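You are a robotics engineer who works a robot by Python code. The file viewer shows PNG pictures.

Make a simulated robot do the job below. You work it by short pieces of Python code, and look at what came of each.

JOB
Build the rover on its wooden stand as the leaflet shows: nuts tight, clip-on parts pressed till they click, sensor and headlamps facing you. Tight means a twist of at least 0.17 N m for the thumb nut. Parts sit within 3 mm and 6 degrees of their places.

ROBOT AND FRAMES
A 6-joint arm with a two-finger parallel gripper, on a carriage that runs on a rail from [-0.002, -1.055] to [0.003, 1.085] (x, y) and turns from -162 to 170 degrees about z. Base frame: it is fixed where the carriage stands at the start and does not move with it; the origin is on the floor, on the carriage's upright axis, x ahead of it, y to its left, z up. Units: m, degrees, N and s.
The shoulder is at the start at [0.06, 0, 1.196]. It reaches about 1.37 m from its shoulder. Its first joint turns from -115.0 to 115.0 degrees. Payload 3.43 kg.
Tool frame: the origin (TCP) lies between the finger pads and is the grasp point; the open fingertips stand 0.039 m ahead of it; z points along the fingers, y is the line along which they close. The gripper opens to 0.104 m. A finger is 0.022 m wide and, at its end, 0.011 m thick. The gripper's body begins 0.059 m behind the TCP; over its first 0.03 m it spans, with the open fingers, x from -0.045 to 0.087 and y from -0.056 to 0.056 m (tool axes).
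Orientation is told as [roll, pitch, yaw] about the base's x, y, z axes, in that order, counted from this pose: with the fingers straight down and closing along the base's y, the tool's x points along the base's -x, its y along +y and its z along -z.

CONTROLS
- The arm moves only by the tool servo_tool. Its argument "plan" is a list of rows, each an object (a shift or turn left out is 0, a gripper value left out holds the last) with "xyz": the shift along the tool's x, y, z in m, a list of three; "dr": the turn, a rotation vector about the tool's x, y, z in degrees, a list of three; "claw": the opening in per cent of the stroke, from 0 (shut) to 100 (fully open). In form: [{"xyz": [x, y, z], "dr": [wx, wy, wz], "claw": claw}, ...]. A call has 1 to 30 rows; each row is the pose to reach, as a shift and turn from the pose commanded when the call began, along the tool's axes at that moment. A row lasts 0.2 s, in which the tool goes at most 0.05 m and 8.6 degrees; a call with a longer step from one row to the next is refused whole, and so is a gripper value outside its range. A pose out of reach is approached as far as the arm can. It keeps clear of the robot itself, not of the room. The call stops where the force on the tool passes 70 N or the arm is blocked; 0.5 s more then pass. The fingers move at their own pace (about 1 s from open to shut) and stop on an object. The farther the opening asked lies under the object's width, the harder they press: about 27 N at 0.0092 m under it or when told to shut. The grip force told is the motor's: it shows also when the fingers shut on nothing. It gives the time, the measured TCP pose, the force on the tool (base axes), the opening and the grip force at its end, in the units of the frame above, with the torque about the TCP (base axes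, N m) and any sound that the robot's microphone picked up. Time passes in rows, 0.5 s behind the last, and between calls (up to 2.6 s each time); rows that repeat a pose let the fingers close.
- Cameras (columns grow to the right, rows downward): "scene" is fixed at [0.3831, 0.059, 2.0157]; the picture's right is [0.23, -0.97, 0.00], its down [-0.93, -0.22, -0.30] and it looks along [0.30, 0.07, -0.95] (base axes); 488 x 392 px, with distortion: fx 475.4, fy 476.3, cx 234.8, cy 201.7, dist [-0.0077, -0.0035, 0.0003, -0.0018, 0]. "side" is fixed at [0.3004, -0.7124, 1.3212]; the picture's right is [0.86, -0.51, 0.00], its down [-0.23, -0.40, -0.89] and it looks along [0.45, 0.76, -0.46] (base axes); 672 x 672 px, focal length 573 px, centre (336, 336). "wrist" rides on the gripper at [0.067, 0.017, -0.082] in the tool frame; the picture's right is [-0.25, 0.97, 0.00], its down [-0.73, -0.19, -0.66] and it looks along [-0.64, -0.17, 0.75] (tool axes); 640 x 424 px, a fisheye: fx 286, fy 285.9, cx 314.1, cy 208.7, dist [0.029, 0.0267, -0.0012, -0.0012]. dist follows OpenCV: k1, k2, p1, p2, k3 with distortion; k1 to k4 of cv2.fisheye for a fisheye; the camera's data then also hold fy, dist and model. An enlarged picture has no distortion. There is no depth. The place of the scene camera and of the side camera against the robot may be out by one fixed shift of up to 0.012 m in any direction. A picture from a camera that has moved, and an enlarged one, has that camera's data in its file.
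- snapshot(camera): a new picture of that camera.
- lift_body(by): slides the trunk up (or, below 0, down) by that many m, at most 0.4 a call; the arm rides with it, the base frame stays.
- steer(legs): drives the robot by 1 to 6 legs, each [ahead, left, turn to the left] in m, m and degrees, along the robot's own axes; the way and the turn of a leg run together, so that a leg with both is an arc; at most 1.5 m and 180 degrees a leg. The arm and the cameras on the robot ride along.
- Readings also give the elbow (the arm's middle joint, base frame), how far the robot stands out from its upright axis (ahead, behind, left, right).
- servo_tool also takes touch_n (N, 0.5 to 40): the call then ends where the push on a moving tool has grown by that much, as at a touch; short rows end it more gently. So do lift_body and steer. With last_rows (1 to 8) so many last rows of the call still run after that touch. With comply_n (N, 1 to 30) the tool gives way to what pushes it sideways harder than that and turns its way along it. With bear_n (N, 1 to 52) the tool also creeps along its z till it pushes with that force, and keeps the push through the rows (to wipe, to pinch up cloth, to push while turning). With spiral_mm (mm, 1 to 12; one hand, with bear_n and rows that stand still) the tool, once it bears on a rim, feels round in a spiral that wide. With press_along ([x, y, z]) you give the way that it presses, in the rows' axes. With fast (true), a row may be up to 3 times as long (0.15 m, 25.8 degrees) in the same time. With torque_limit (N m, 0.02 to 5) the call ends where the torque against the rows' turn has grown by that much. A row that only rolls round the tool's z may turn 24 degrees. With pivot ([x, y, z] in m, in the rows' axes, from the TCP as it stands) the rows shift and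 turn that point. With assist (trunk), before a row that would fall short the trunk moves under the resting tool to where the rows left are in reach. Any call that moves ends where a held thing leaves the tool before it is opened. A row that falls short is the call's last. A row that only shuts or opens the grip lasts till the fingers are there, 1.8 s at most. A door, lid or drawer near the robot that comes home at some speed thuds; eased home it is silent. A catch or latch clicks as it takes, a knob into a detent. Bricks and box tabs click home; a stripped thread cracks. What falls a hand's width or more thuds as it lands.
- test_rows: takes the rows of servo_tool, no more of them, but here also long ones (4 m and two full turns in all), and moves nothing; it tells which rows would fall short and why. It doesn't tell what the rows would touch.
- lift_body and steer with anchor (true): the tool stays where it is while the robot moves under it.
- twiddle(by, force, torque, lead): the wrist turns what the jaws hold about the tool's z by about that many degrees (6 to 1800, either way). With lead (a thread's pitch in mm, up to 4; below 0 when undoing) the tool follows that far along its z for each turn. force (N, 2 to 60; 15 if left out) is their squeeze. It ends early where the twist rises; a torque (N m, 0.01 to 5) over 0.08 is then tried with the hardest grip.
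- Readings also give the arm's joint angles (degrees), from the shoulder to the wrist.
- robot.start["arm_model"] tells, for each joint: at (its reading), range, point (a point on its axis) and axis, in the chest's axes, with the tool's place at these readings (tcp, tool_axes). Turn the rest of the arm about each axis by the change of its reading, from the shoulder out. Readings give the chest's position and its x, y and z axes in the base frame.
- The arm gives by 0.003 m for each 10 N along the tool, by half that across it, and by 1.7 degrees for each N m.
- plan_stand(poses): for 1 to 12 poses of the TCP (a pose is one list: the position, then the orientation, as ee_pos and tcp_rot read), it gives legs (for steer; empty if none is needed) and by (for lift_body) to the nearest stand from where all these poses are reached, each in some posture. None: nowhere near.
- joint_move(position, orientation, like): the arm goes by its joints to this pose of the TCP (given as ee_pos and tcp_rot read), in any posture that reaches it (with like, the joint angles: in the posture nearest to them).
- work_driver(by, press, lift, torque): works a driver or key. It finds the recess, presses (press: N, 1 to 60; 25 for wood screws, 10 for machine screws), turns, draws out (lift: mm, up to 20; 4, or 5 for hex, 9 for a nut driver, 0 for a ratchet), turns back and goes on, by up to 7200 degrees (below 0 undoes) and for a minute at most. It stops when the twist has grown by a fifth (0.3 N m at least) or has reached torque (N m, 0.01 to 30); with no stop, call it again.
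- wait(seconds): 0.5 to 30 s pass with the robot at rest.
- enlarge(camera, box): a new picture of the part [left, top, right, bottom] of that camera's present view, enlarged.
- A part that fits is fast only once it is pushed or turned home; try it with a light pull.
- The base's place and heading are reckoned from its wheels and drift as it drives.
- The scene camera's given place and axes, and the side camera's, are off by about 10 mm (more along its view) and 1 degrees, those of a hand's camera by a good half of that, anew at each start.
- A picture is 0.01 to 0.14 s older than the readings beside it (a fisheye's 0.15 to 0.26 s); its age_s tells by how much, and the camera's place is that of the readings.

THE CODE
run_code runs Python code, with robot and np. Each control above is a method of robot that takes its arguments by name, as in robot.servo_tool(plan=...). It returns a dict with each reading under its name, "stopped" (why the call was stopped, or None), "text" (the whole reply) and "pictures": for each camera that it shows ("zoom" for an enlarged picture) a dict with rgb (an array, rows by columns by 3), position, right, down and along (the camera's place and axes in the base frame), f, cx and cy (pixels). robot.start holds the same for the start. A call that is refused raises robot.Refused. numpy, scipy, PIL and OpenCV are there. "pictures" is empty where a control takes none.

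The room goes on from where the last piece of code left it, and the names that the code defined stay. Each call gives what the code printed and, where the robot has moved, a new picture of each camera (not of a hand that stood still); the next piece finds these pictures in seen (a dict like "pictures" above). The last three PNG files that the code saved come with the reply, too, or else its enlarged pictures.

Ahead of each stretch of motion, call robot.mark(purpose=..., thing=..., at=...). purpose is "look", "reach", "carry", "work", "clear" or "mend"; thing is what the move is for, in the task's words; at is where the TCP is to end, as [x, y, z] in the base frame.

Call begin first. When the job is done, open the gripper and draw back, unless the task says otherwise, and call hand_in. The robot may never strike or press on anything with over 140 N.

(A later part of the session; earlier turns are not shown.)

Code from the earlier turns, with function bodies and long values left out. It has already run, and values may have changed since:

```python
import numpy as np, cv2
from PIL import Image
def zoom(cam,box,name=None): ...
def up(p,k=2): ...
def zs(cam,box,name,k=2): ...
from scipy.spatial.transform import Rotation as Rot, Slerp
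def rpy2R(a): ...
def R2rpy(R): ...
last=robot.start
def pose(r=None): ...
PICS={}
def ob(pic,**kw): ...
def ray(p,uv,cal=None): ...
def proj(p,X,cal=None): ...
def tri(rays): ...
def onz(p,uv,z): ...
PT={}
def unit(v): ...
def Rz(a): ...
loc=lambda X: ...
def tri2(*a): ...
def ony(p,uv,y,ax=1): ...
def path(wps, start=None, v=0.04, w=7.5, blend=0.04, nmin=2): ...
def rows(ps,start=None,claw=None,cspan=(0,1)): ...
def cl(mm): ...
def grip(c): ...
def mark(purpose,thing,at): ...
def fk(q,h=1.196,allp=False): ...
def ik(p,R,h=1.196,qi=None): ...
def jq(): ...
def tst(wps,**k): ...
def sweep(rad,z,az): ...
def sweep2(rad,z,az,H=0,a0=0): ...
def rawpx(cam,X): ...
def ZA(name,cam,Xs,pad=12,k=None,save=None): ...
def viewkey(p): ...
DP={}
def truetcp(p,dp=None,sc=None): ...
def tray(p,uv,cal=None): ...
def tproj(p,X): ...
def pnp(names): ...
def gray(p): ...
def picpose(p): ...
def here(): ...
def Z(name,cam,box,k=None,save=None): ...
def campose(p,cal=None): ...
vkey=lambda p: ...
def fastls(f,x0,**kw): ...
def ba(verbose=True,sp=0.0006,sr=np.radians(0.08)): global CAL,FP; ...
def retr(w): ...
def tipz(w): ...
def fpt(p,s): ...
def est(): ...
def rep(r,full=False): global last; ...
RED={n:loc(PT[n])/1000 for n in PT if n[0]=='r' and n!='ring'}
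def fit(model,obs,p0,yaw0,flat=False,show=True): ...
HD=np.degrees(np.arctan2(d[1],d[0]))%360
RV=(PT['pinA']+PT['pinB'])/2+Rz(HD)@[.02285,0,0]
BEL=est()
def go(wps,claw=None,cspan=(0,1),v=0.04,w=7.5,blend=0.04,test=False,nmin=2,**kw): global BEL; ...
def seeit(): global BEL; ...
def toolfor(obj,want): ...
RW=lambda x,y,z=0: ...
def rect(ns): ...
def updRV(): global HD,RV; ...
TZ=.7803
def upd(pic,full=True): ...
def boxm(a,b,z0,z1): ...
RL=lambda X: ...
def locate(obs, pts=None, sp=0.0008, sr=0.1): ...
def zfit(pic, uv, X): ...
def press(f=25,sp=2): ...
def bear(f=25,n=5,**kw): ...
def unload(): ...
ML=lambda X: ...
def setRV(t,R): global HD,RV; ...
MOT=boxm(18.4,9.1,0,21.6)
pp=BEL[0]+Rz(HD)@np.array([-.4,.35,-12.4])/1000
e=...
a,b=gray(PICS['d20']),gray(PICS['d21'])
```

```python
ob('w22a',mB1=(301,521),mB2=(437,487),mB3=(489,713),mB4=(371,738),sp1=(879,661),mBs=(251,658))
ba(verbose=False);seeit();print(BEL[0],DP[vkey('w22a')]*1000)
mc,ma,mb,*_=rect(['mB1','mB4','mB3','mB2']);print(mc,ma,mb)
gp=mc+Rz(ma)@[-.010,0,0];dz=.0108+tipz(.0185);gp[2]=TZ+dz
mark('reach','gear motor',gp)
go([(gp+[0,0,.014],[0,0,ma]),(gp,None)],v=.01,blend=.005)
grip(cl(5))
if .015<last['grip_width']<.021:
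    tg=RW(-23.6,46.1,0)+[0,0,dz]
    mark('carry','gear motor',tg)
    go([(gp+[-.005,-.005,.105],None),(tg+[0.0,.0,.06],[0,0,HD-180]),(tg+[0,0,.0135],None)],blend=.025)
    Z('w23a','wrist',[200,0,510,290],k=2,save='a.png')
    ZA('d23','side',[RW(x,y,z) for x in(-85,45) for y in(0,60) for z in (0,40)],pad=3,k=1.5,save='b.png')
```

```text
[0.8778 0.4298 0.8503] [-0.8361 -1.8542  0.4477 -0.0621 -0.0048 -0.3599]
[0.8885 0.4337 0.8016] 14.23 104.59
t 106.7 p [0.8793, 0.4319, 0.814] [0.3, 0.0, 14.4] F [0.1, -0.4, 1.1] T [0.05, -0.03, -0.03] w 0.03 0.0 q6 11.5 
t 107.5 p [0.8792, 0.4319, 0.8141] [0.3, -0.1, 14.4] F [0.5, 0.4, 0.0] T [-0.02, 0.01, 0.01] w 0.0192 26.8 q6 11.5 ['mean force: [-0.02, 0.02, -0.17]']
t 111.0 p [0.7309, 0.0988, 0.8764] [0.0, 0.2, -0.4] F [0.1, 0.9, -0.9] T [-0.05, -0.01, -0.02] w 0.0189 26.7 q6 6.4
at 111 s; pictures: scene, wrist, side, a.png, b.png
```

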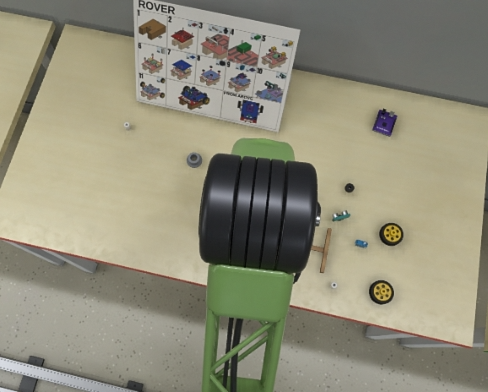

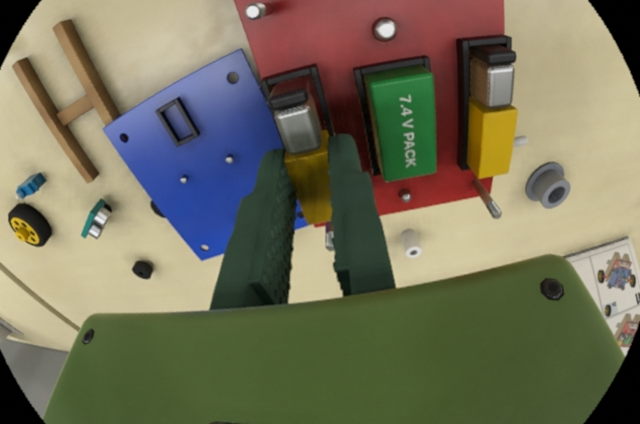

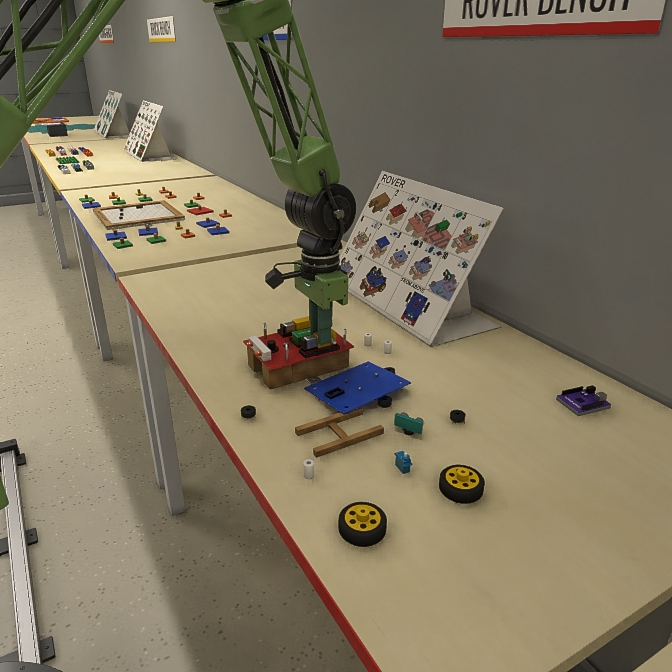

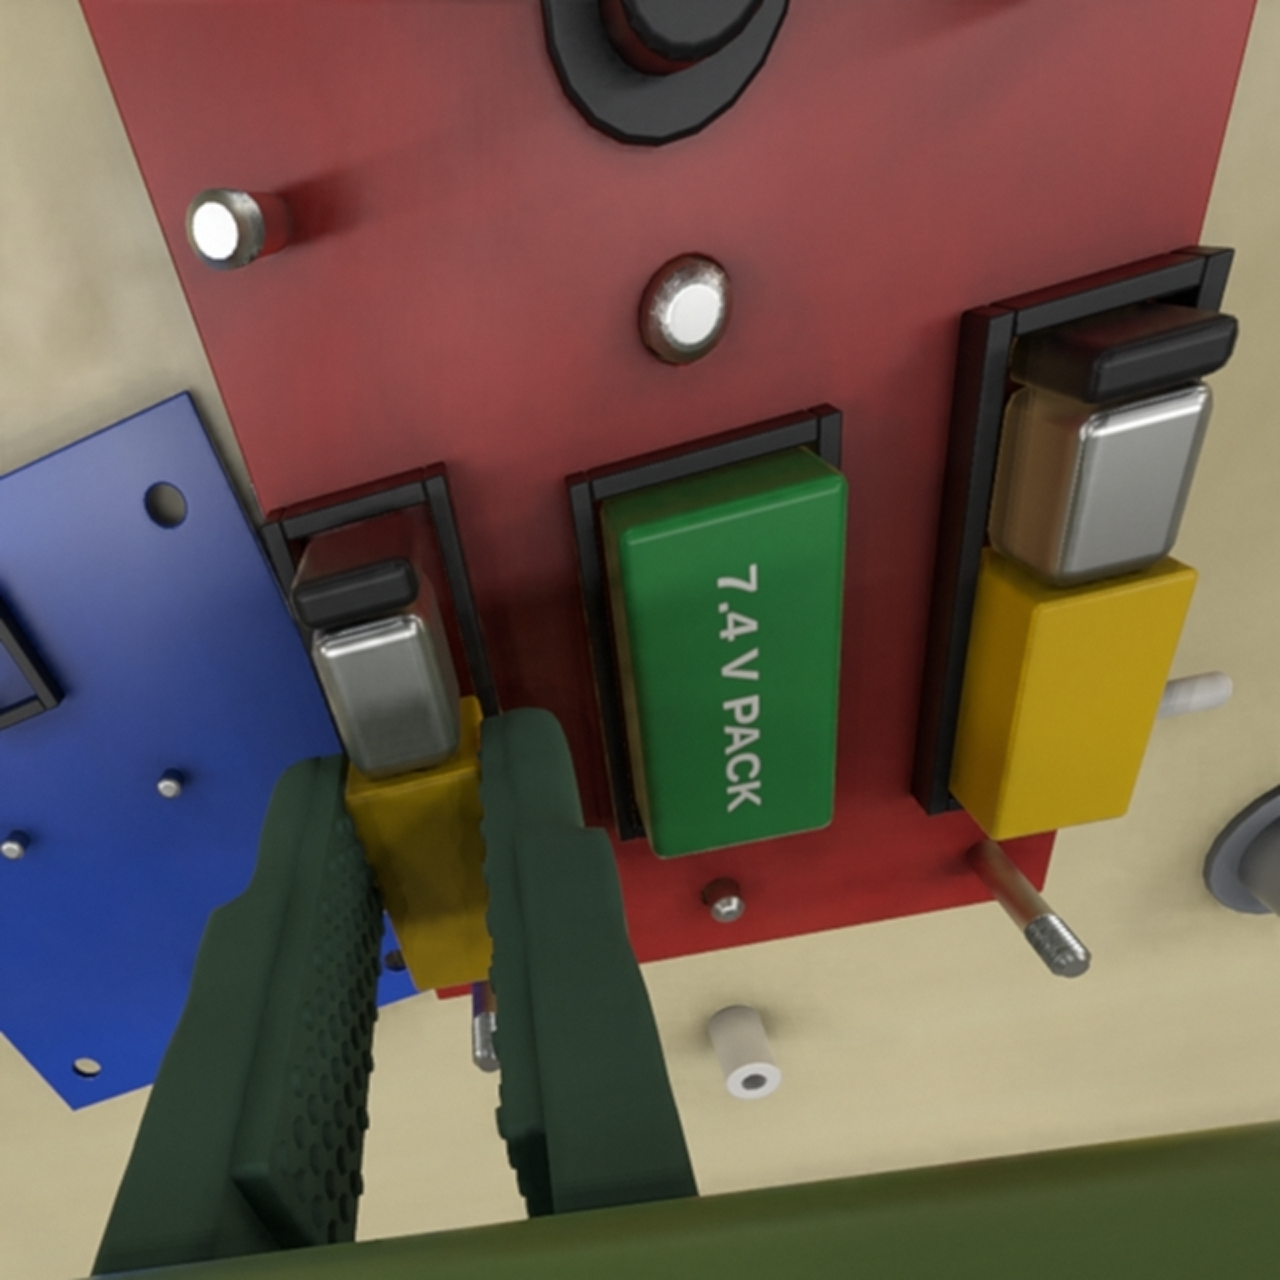

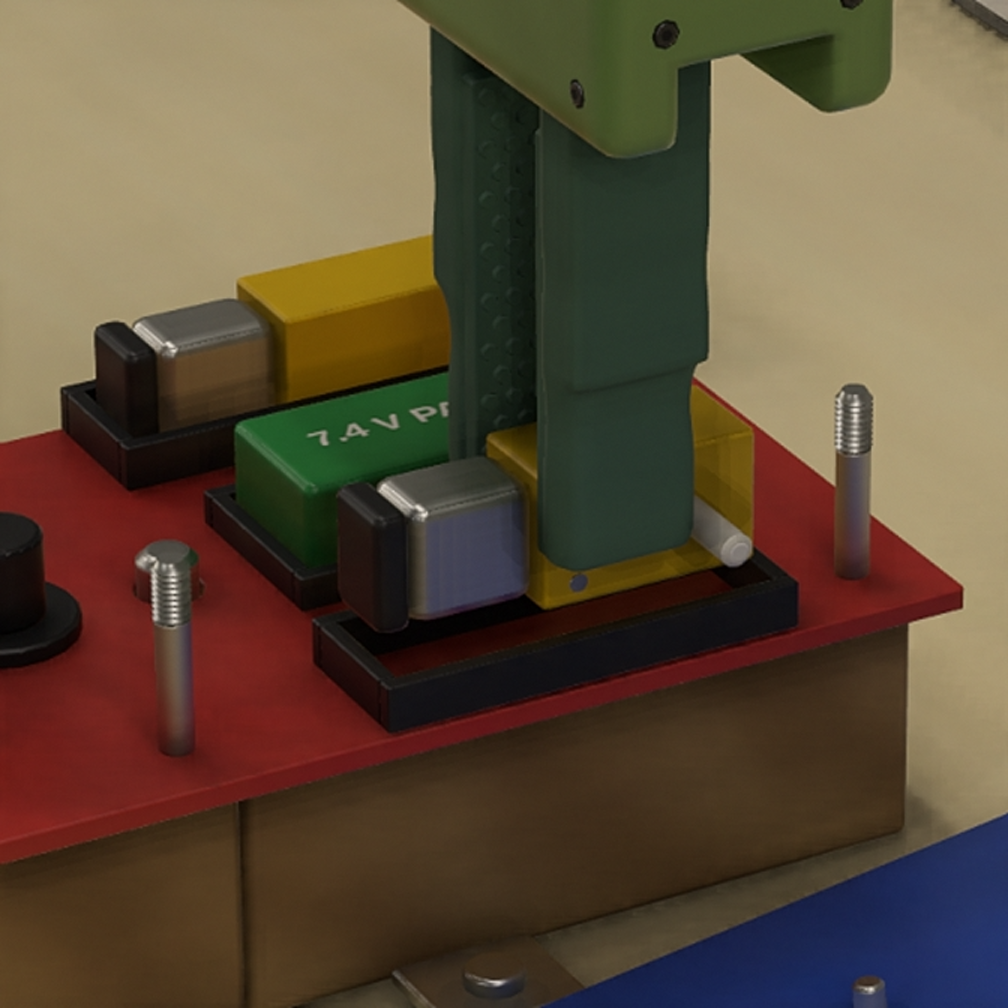

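```python
locate({'w23a':dict(pinA=(695,313),pinB=(729,912),bp2=(169,787),bp3=(13,849),bh4=(166,504),bc4=(188,392),bh2=(87,1067),bc2=(74,1109),sp2=(754,1081))})
t,R=fit(RED,{'w23a':dict(rs1=(213,230),rs3=(1074,964),rc4=(437,998),mLFo=(260,531),mLFi=(447,474),mRFo=(1234,252),mRFi=(989,318),bFL=(568,487),bFR=(842,411)),'d23':dict(rs4=(853,388),rs1=(169,555),rc4=(963,592),mRFo=(62,392),mLFi=(313,625),mLFo=(390,688),mLBo=(798,584))},RV,HD,flat=True)
setRV(t,R)
ow={'w23a':dict(tBL=(421,991),bFR=(478,697))};od={'d23':dict(tFR=(487,437),tBL=(754,432),bFL=(543,608))}
t,R=fit(MOT,{**ow,**od},RW(-33,46,12),180,flat=True);print(RL(t),RL(BEL[0]),R2rpy(BEL[1]))
for uv in [(295,595),(411,565)]:print('cap',RL(onz('w23a',uv,t[2]+.0205)))
print('shaft tip R',RL(onz('w23a',(1229,688),RV[2]+.0117)))
X,e=zfit('d23',(737,550),RW(RL(t)[0]-6.3,RL(t)[1]+26,0));print('shaft L',RL(X),e)
```

```text
dp [ 0.15 -0.31 -0.57  0.   -0.02  0.01] []
fit [  0.7085   0.1438   0.8285 179.5407] rms 2.2 [('w23a', 'mLFo', [2.0, -5.0]), ('d23', 'mLFi', [0.0, -6.0])]
fit [  0.7404   0.099    0.8402 179.1034] rms 1.8 []
[-32.29  44.52  11.65] [-22.97  44.81  47.05] [-0.02    0.1467 -0.3997]
cap [12.52 51.6  32.15]
cap [12.4  37.69 32.15]
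shaft tip R [-40.29 -72.18  11.7 ]
shaft L [-38.3   70.35  23.2 ] 0.00033588909659431796
at 111 s; pictures: none, as the robot has not moved
```

```python
pp=BEL[0]+Rz(HD)@np.array([-1.2,1.45,-11.4])/1000
mark('carry','gear motor',pp)
go([(pp+[0,0,.010],[0,0,HD-180]),(pp+[0,0,-.003],None)],v=.004,blend=0,touch_n=8)
e=(est()[0]-pp)*1000;print(e)
ZA('d24','side',[RW(x,y,z) for x in(-85,45) for y in(0,60) for z in (0,40)],pad=3,k=1.2,save='b.png')
if e[2]<2:
    mark('clear','gear motor',BEL[0]+[0,0,.05])
    grip(cl(26));seeit()
    s1=PT['sp1'];print(s1,PT['sp2'],PT['sp3'])
    mark('reach','spacer',[s1[0],s1[1],TZ+.03])
    go([(BEL[0]+[0,0,.06],None),([s1[0]-.02,s1[1]-.04,.905],[0,0,15]),([s1[0],s1[1],TZ+.068],None)],claw=cl(26),cspan=(.3,1),blend=.025)
    Z('w25a','wrist',[245,70,385,210],k=1.2,save='a.png')
    ZA('s25','scene',[RW(x,y,z) for x in(-85,85) for y in(-70,70) for z in (0,32)],pad=2,k=2.5,save='c.png')
```

```text
t 112.8 p [0.7344, 0.0966, 0.8625] [0.1, 0.2, -0.4] F [1.2, -0.8, 0.4] T [0.0, -0.02, -0.01] w 0.0189 27.2 q6 6.2 ["stopped in row 6: the force on the tool changed by as much as was asked; the commanded pose now lies on the row's line, as far along as the tool got"]
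[ 1.4638  0.1119 -0.5943]
t 113.5 p [0.7343, 0.0966, 0.8625] [0.1, 0.2, -0.4] F [-0.7, 1.3, -0.3] T [0.0, 0.0, 0.01] w 0.0256 0.0 q6 6.2 ['mean force: [0.18, -0.22, -0.26]']
[0.8939 0.5019 0.8027] [0.8707 0.1536 0.8028] [0.8871 0.1071 0.8028]
t 116.9 p [0.8948, 0.4995, 0.8513] [0.2, -0.3, 14.8] F [-0.4, 0.6, 0.4] T [0.01, 0.0, -0.01] w 0.0256 0.1 q6 14.6
at 117 s; pictures: scene, wrist, side, b.png, a.png, c.png
```

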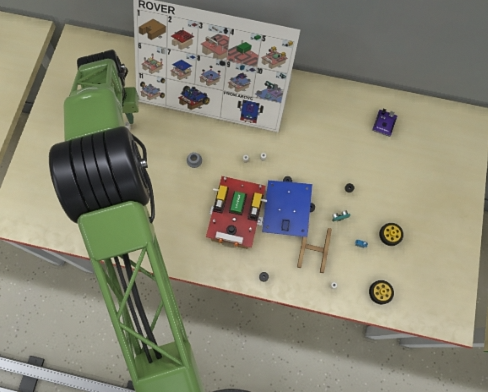

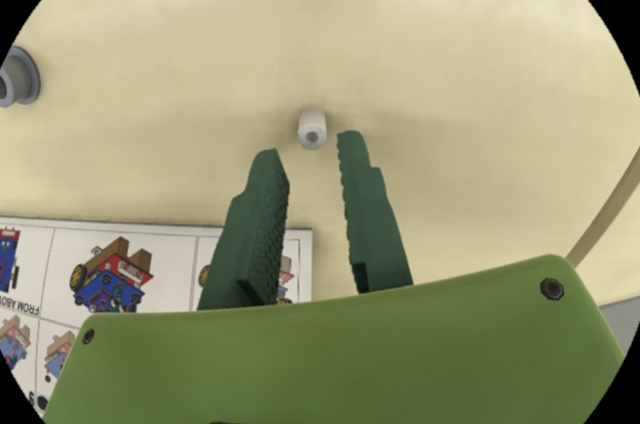

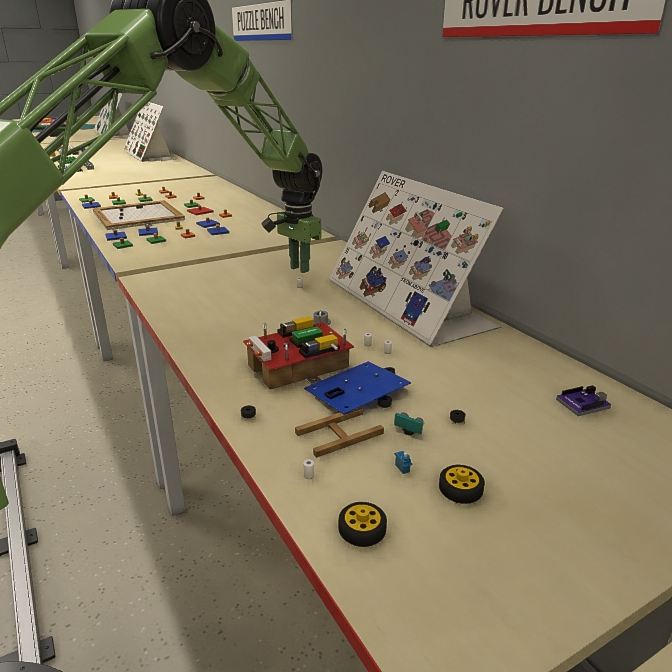

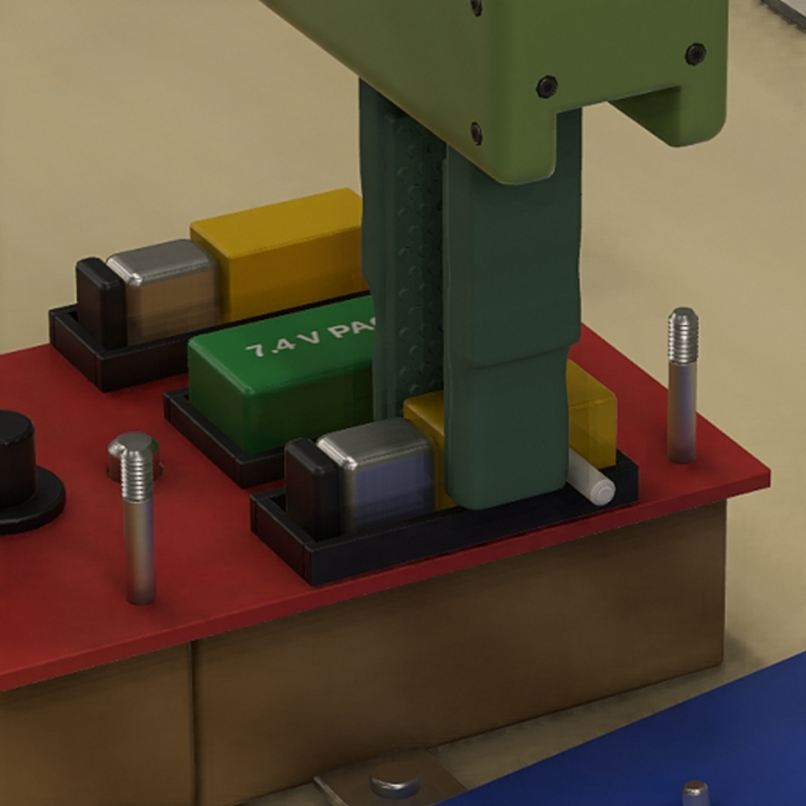

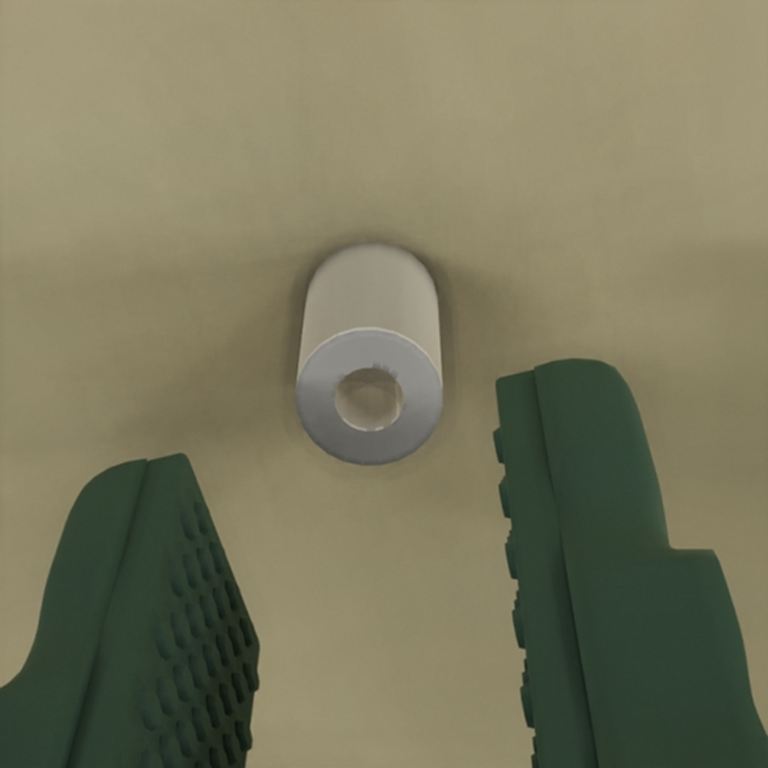

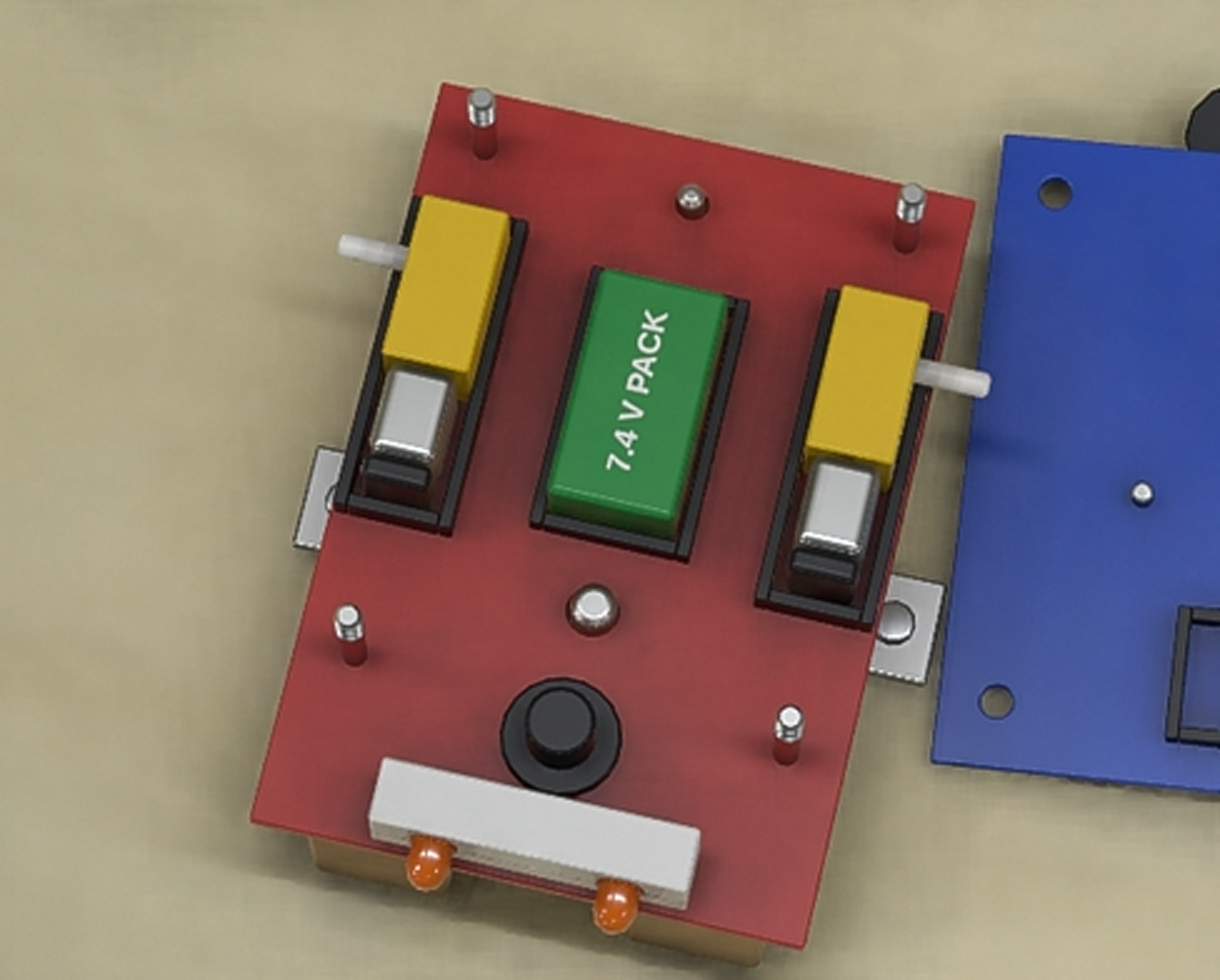

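```python
t,R=fit(RED,{'s25':dict(rc1=(805,946),rc2=(250,822),rc3=(442,83),rc4=(976,201),rs1=(789,716),rs2=(348,617),rs3=(481,101),rs4=(912,194)),'d23':dict(rs4=(853,388),rs1=(169,555),rc4=(963,592))},RV,HD,flat=True);setRV(t,R)
SPH=.0225
def pick_spacer(pic,uv,yaw):
    global dz
    seeit();X=onz(pic,uv,TZ+SPH);print('spacer',X,BEL[0])
    dz=.007+tipz(.014);gp=np.array([X[0],X[1],TZ+dz])
    mark('reach','spacer',gp)
    go([(gp+[0,0,.02],[0,0,yaw]),(gp,None)],v=.012,blend=.005)
    grip(0);return gp
def carry_spacer(gp,stud,name,box,yaw=0):
    tg=RV+Rz(HD)@RED[stud];tg[2]=RV[2]+dz
    mark('carry','spacer',tg)
    go([(np.array([gp[0],gp[1],.915]),None),(tg+[0.0,.0,.062],[0,0,yaw]),(tg+[0,0,.038],None)],blend=.02)
    Z('w'+name,'wrist',box,k=2,save='a.png')
    ZA('d'+name,'side',[tg+[0,0,-.03],tg+[0,0,.04]],pad=28,k=1.2,save='b.png')
gp=pick_spacer('w25a',(369,398),15)
if .011<last['grip_width']<.017: carry_spacer(gp,'rs3','26',[120,0,400,260])
```

```text
fit [  0.7084   0.1439   0.8287 179.4976] rms 1.5 [('d23', 'rc4', [1.0, -5.0])]
spacer [0.8944 0.4998 0.8028] [0.8947 0.5    0.8509]
t 118.5 p [0.8936, 0.5007, 0.8089] [0.2, -0.3, 14.8] F [0.4, 0.3, 0.5] T [0.01, -0.04, 0.0] w 0.0256 0.0 q6 14.5 
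t 119.3 p [0.894, 0.5009, 0.8088] [0.1, 0.3, 14.8] F [-0.2, -0.2, -0.5] T [-0.02, -0.01, 0.0] w 0.0149 26.7 q6 14.4 ['mean force: [-0.4, -0.12, 0.32]']
t 122.5 p [0.7806, 0.1907, 0.8961] [-0.1, 0.3, -0.1] F [-0.5, 0.9, -0.1] T [0.01, -0.01, -0.02] w 0.0149 26.8 q6 13.0
at 122 s; pictures: scene, wrist, side, a.png, b.png
```

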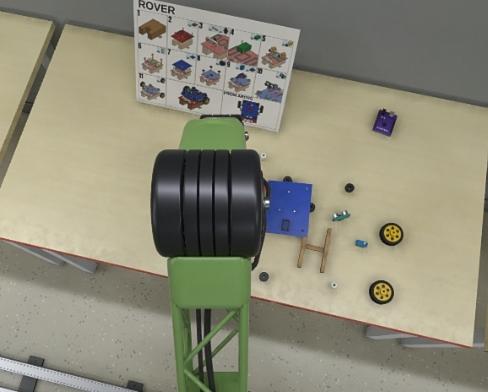

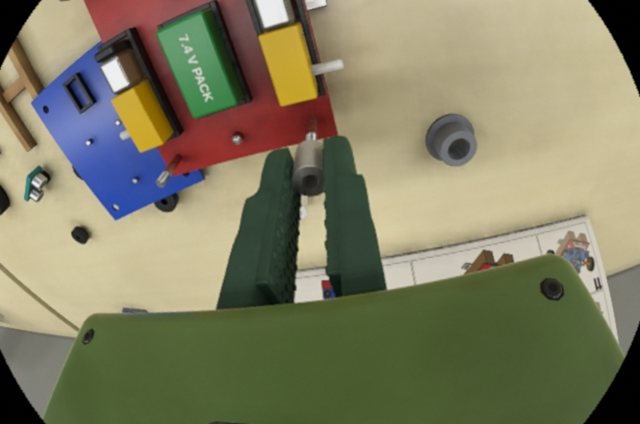

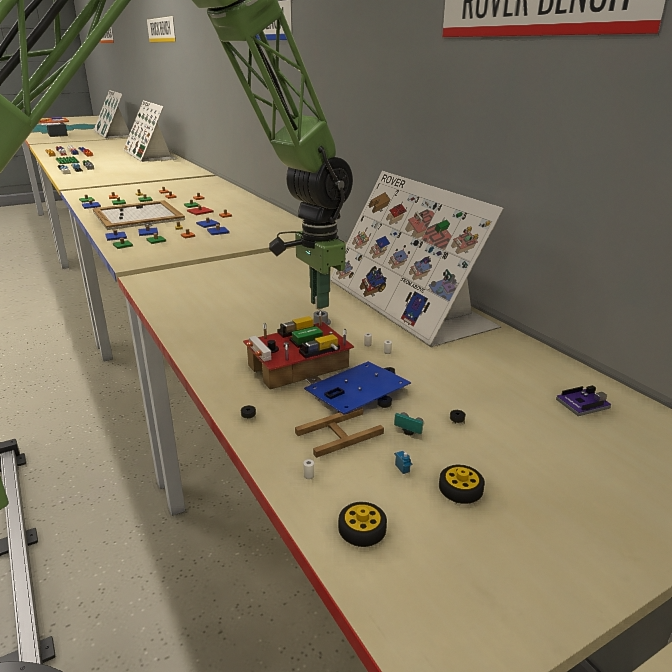

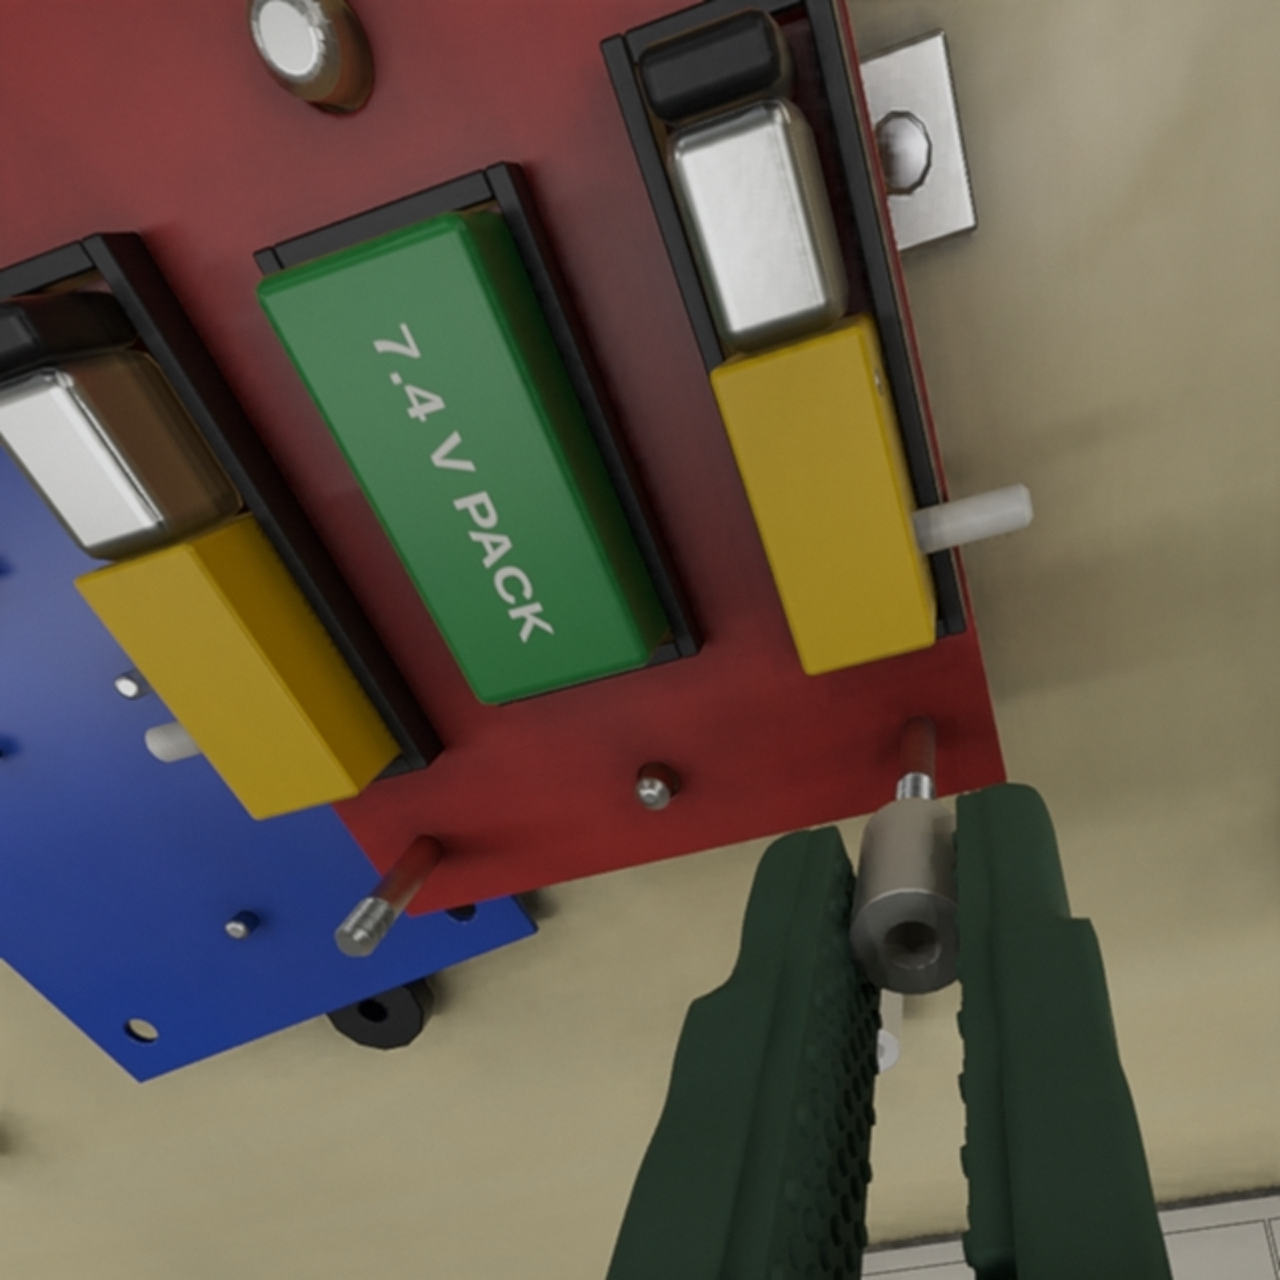

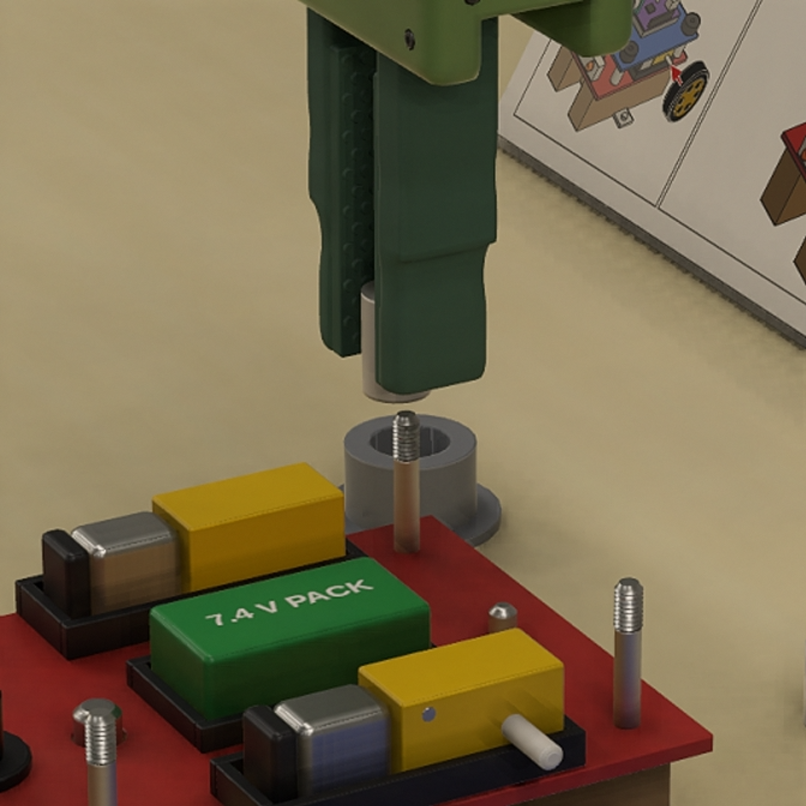

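```python
def RP(): return {n:RV+Rz(HD)@v for n,v in RED.items()}
locate({'w26':dict(pinA=(285,35),pinB=(651,795),bp2=(127,686),bp1=(236,929),bh2=(142,1030),bc2=(140,1081),bc1=(538,931),nut3=(373,1011),rs4=(353,941),rc4=(410,916),mRFi=(600,43),bFL=(254,254),bFR=(505,163),mRBo=(963,631))},RP())
def cyl_edge(pic,uv,X,r,side):
    # signed distance (mm) by which the silhouette pixel lies right of the predicted edge
    C,d=ray(pic,uv);n=unit([d[1],-d[0],0]);return ((C-X)@n-side*r)*1000,n
def held_round(pic,uv,zt,dpic=None,edge=None,r=.0075):
    T=ony(pic,uv,zt,2);X=BEL[0]+BEL[1]@T;print('in tool',(T*1000).round(2),'local',RL(X),'tcp',RL(BEL[0]))
    return X
X=held_round('w26',(913,945),.0060)
S=RP()['rs3']
print('spacer edge',cyl_edge('d26',(362,380),X,.0075,-1),'stud',cyl_edge('d26',(404,414),S,0,0))
C,d=ray('d26',(400,403));print('bottom',RL(zfit('d26',(400,403),X-unit([d[0],d[1],0])*.0075)[0]),RL(zfit('d26',(404,414),S)[0]))
```

```text
dp [-0.36 -0.49  4.21  0.05  0.    0.1 ] [('rs4', [-3.0, 4.0])]
in tool [1.61 0.12 6.  ] local [-70.78 -47.91  65.55] tcp [-72.42 -47.82  71.54]
spacer edge (np.float64(-0.06549287865974512), array([ 0.8809, -0.4732,  0.    ])) stud (np.float64(-0.08091785411910972), array([ 0.8768, -0.4809,  0.    ]))
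bottom [-67.47 -41.17  37.92] [-71.96 -47.12  32.05]
at 122 s; pictures: none, as the robot has not moved
```

```python
_path=path
def path(wps,start=None,v=0.04,w=7.5,blend=0.04,nmin=2):
    ps=_path(wps,start=start,v=v,w=w,blend=blend,nmin=nmin)
    a=ps[-2] if len(ps)>1 else start;b=ps[-1]
    if np.linalg.norm(b[0]-a[0])>.0025 or np.degrees(Rot.from_matrix(a[1].T@b[1]).magnitude())>1:
        m=(a[0]+.8*(b[0]-a[0]),Slerp([0,1],Rot.from_matrix([a[1],b[1]]))(.8).as_matrix())
        ps=ps[:-1]+[m,b]
    return ps
BEL=(np.array([BEL[0][0],BEL[0][1],.8956]),BEL[1])
def set_spacer(dxy,zb):
    # dxy: local correction (mm); zb: present height of the spacer's foot over the plate (mm)
    pp=BEL[0]+Rz(HD)@np.array([dxy[0],dxy[1],-zb])/1000
    mark('carry','spacer',pp)
    go([(pp+[0,0,.034],None),(pp+[0,0,-.003],None)],v=.005,blend=0,touch_n=4)
    e=(est()[0]-pp)*1000;print(e);return e
e=set_spacer((-1.2,.8),38.3)
if e[2]<2.5:
    mark('clear','spacer',BEL[0]+[0,0,.05])
    grip(cl(25));seeit()
    s1=PT['sp2']
    mark('reach','spacer',[s1[0],s1[1],TZ+.03])
    go([(BEL[0]+[0,0,.05],None),([s1[0]-.01,s1[1],.895],[0,0,0]),([s1[0],s1[1],TZ+.068],None)],blend=.015)
    Z('w27','wrist',[160,70,385,210],k=1.5,save='a.png')
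```

```text
t 125.2 p [0.782, 0.1907, 0.8589] [-0.1, 0.3, -0.1] F [1.1, -0.2, 0.2] T [0.0, -0.04, -0.04] w 0.0149 26.9 q6 12.9 ["stopped in row 11: the force on the tool changed by as much as was asked; the commanded pose now lies on the row's line, as far along as the tool got"]
[-0.1298  0.9596  1.3206]
t 125.7 p [0.7818, 0.1906, 0.8589] [-0.1, -0.3, 0.1] F [0.4, -0.3, -0.3] T [-0.01, 0.0, 0.0] w 0.0246 0.1 q6 12.9 ['mean force: [0.35, -0.01, 0.0]']
t 127.7 p [0.8716, 0.1524, 0.8476] [0.4, 0.2, 0.2] F [0.1, -0.2, 0.1] T [0.0, -0.01, 0.05] w 0.0246 0.0 q6 8.1
at 128 s; pictures: scene, wrist, side, a.png
```

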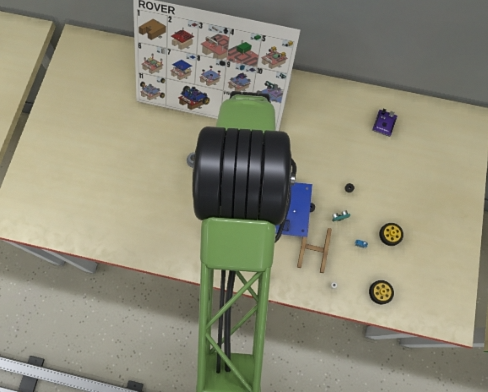

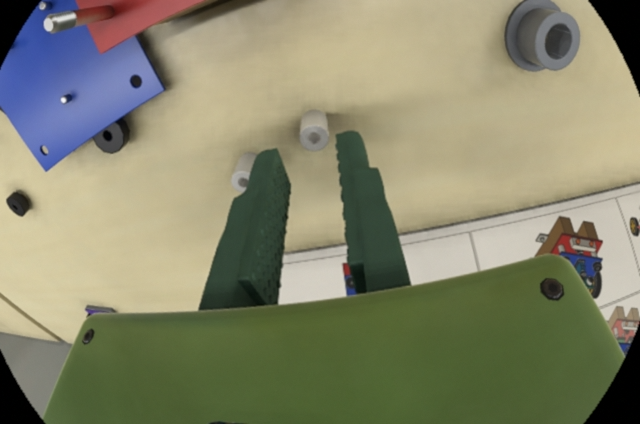

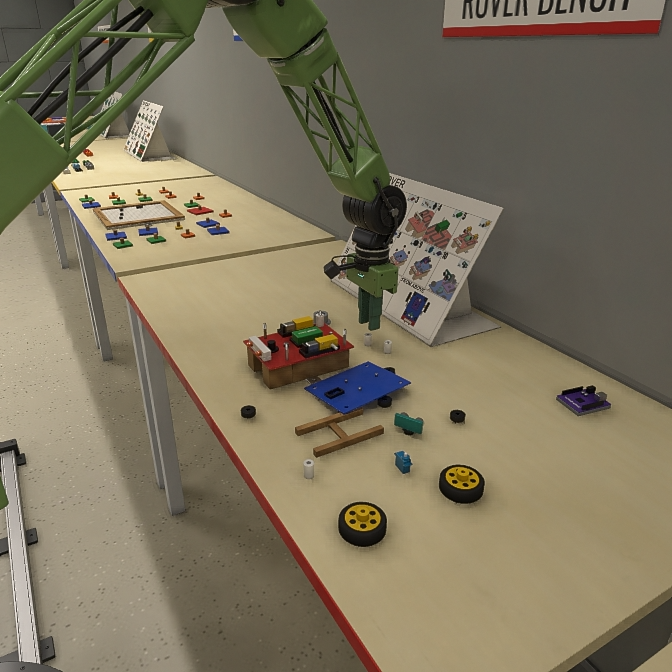

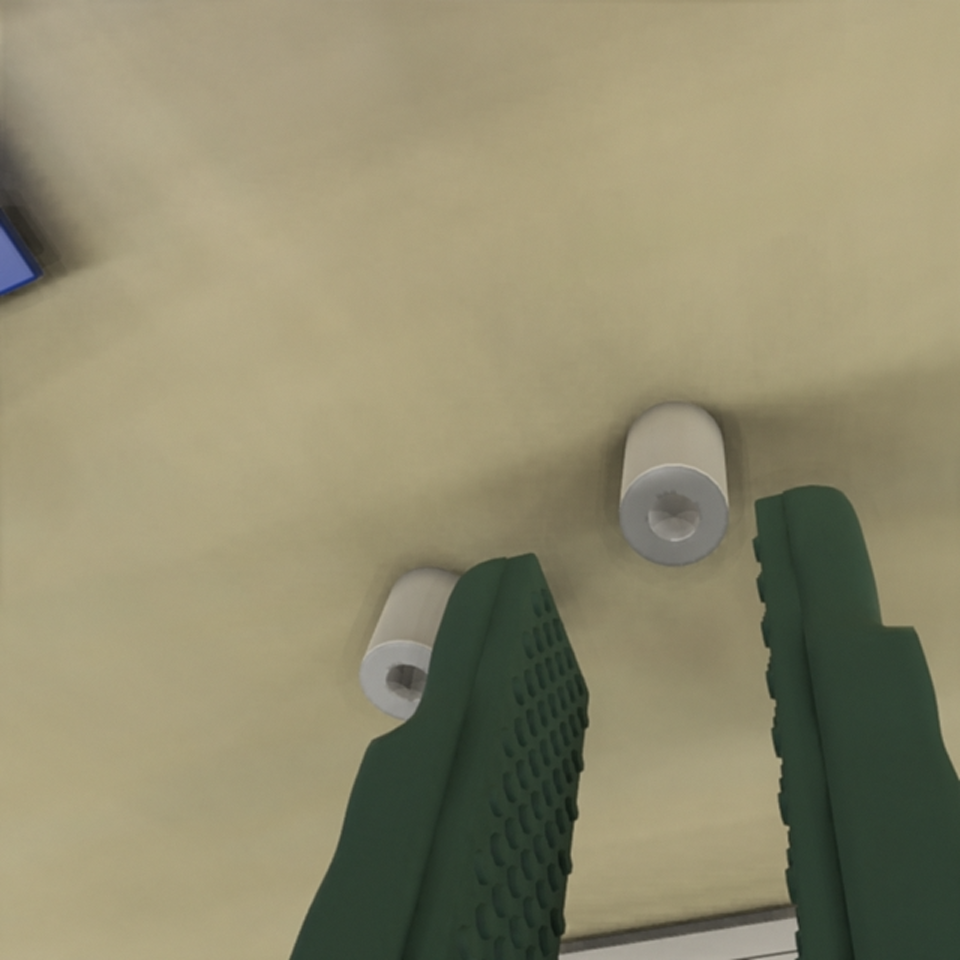

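```python
print(onz('w27',(673,515),TZ+SPH)-PT['sp2'],onz('w27',(406,680),TZ+SPH)-PT['sp3'])
gp=pick_spacer('w27',(673,515),0)
if .011<last['grip_width']<.017: carry_spacer(gp,'rs2','28',[100,40,380,300])
```

```text
[-0.0007  0.0002  0.    ] [-0.0008  0.0003  0.    ]
spacer [0.87   0.1538 0.8028] [0.8717 0.1525 0.8475]
t 129.2 p [0.8692, 0.1535, 0.8083] [-0.2, 0.2, -0.3] F [0.6, -0.4, -0.3] T [-0.02, -0.01, 0.0] w 0.0246 0.1 q6 9.6 
t 130.0 p [0.8691, 0.1535, 0.8084] [-0.2, 0.2, -0.3] F [0.0, -0.1, 0.0] T [0.02, 0.02, -0.01] w 0.0148 26.6 q6 9.6 ['mean force: [0.17, 0.12, 0.17]']
t 132.9 p [0.6645, 0.1933, 0.8964] [-0.2, 0.3, -0.3] F [0.0, -0.8, -0.4] T [0.0, 0.01, 0.02] w 0.0148 26.8 q6 16.2
at 133 s; pictures: scene, wrist, side, a.png, b.png
```

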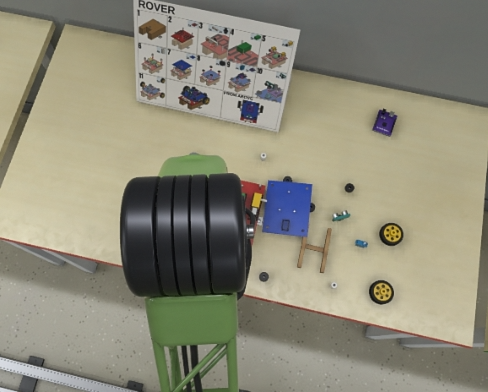

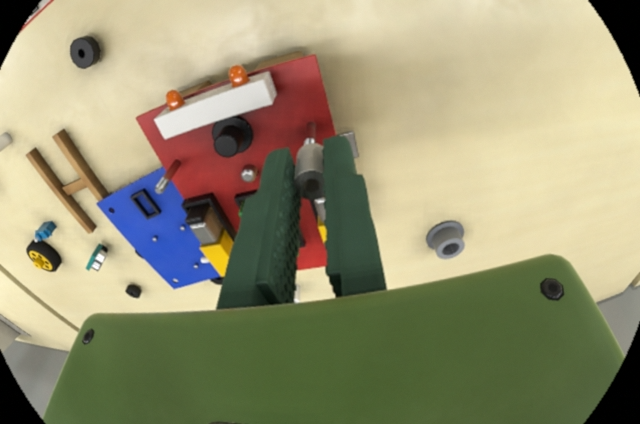

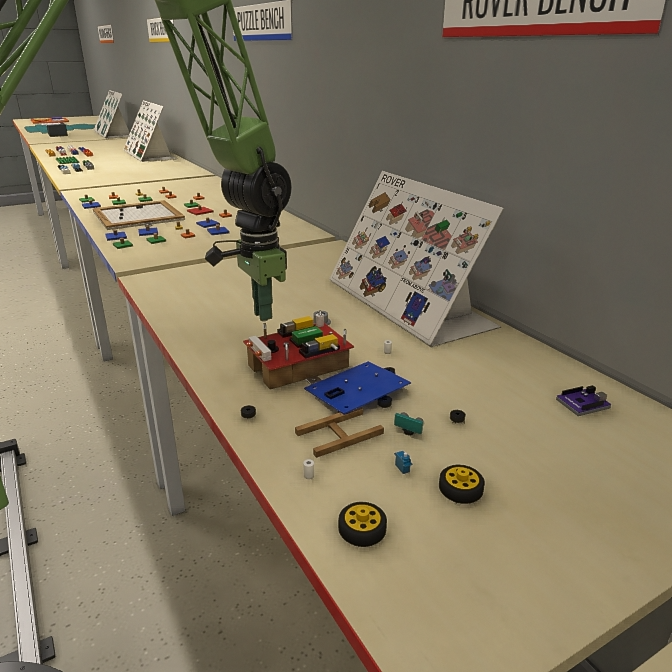

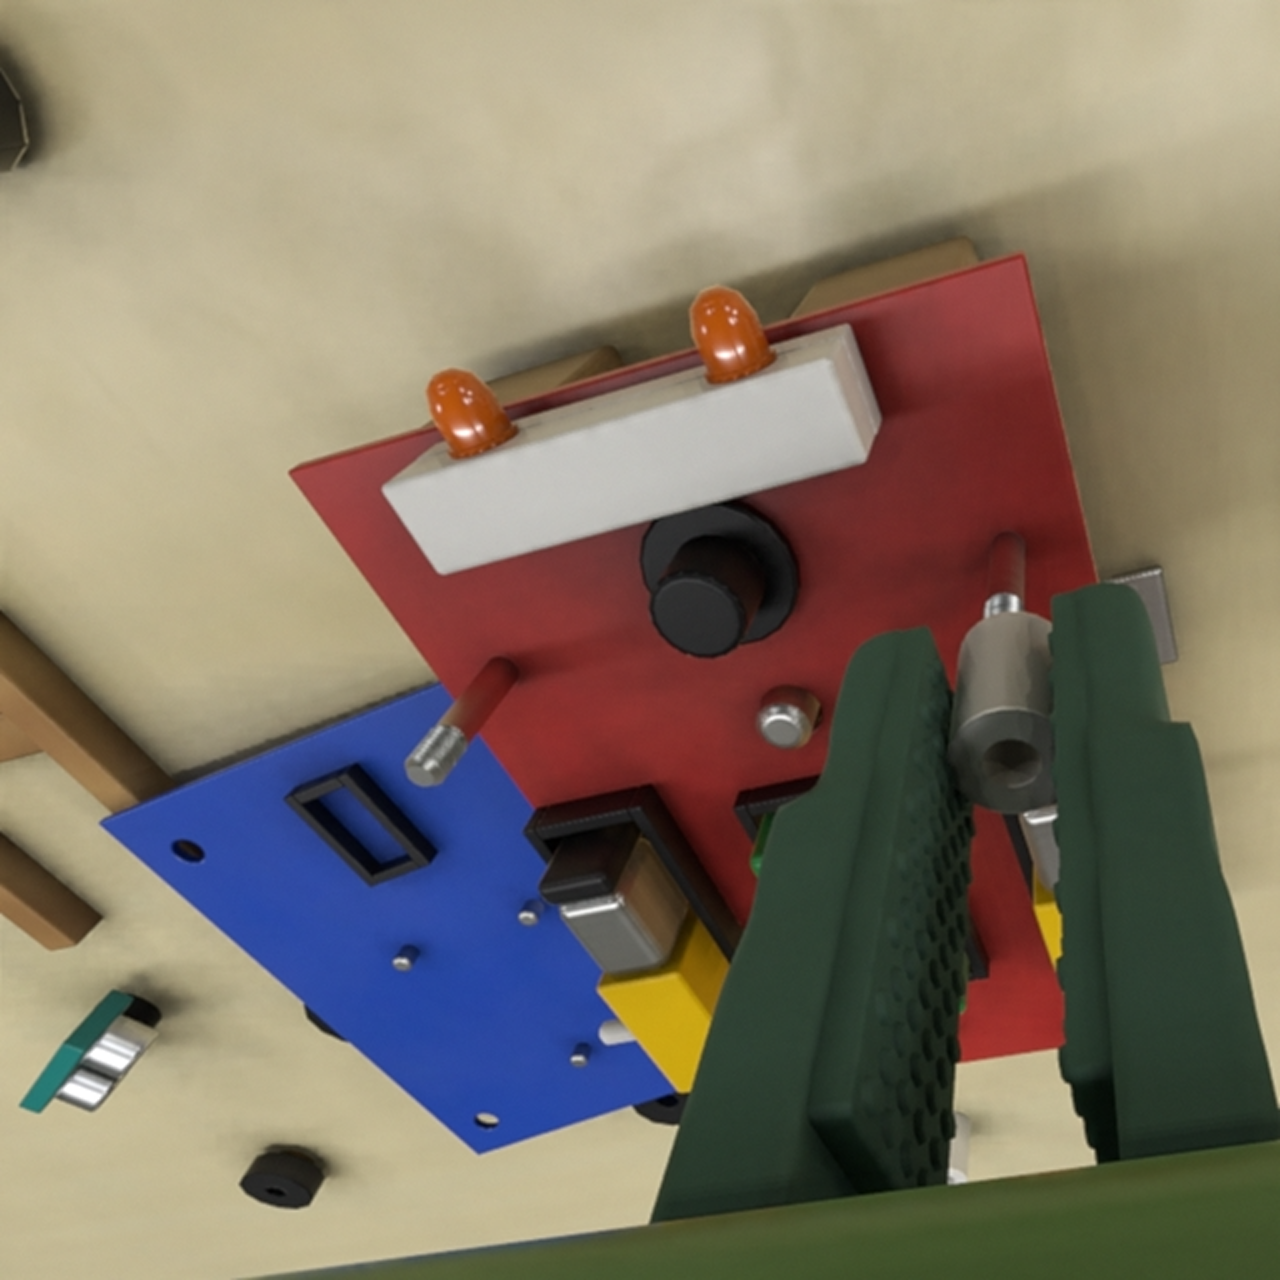

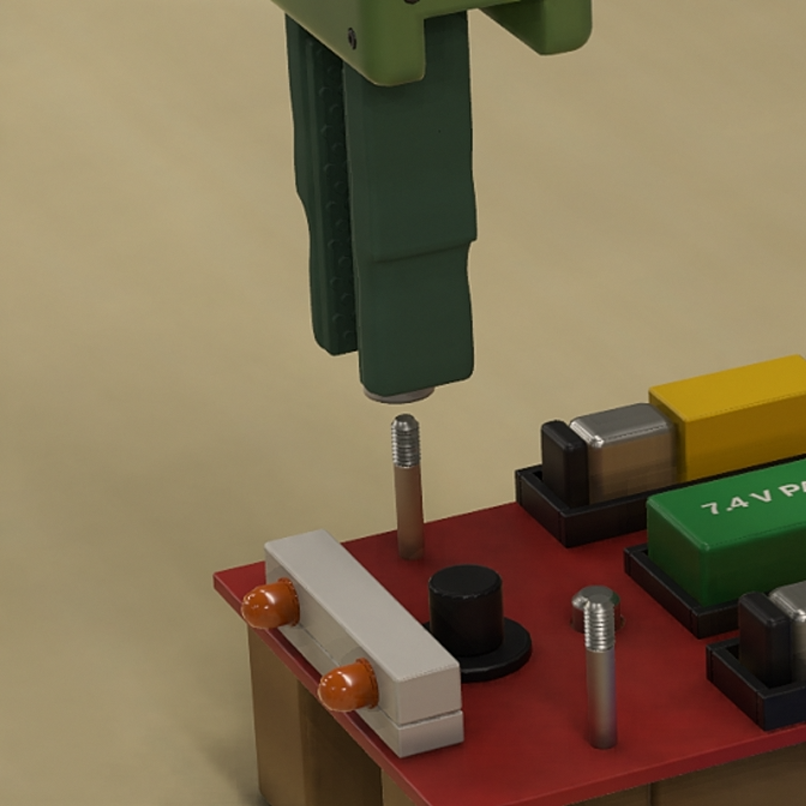

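```python
locate({'w28':dict(pinA=(779,729),bp2=(527,917),bp3=(402,962),bp1=(578,1059),bh2=(486,1120),bc2=(478,1154),bh3=(189,850),bc3=(101,823),nut1=(276,1191),rs1=(422,773),rc1=(289,474),rc2=(1026,261))},RP())
X=held_round('w28',(1012,765),.0056)
S=RP()['rs2']
e1=cyl_edge('d28',(434,388),X,.0075,1);e2=cyl_edge('d28',(404,418),S,0,0);print(e1,e2)
print('stud line in wrist',proj('w28',[S-[0,0,.032],S-[0,0,.01]]))
d=RL(S)-RL(X);print(d)
if abs(e1[0]-e2[0])<.8:
    e=set_spacer(d[:2],RL(BEL[0])[2]-28.3)
    if e[2]<2.5:
        mark('clear','spacer',BEL[0]+[0,0,.05])
        grip(cl(25));seeit()
        s1=PT['sp3']
        mark('reach','spacer',[s1[0],s1[1],TZ+.03])
        go([(BEL[0]+[0,0,.06],None),([s1[0]-.02,s1[1]+.005,.91],[0,0,0]),([s1[0],s1[1],TZ+.068],None)],blend=.02)
        Z('w29','wrist',[245,70,385,210],k=1.2,save='a.png')
```

```text
dp [-2.42  0.01  1.49  0.02 -0.03  0.02] []
in tool [-0.29  0.18  5.6 ] local [ 46.78 -49.52  63.56] tcp [ 47.05 -49.36  69.16]
(np.float64(1.4954961835707912), array([ 0.9203, -0.3912,  0.    ])) (np.float64(0.051276395450590484), array([ 0.9229, -0.385 ,  0.    ]))
stud line in wrist [[1007.0839  548.1637]
 [1003.8978  611.4553]]
[ -1.58   2.42 -31.36]
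at 133 s; pictures: none, as the robot has not moved
```

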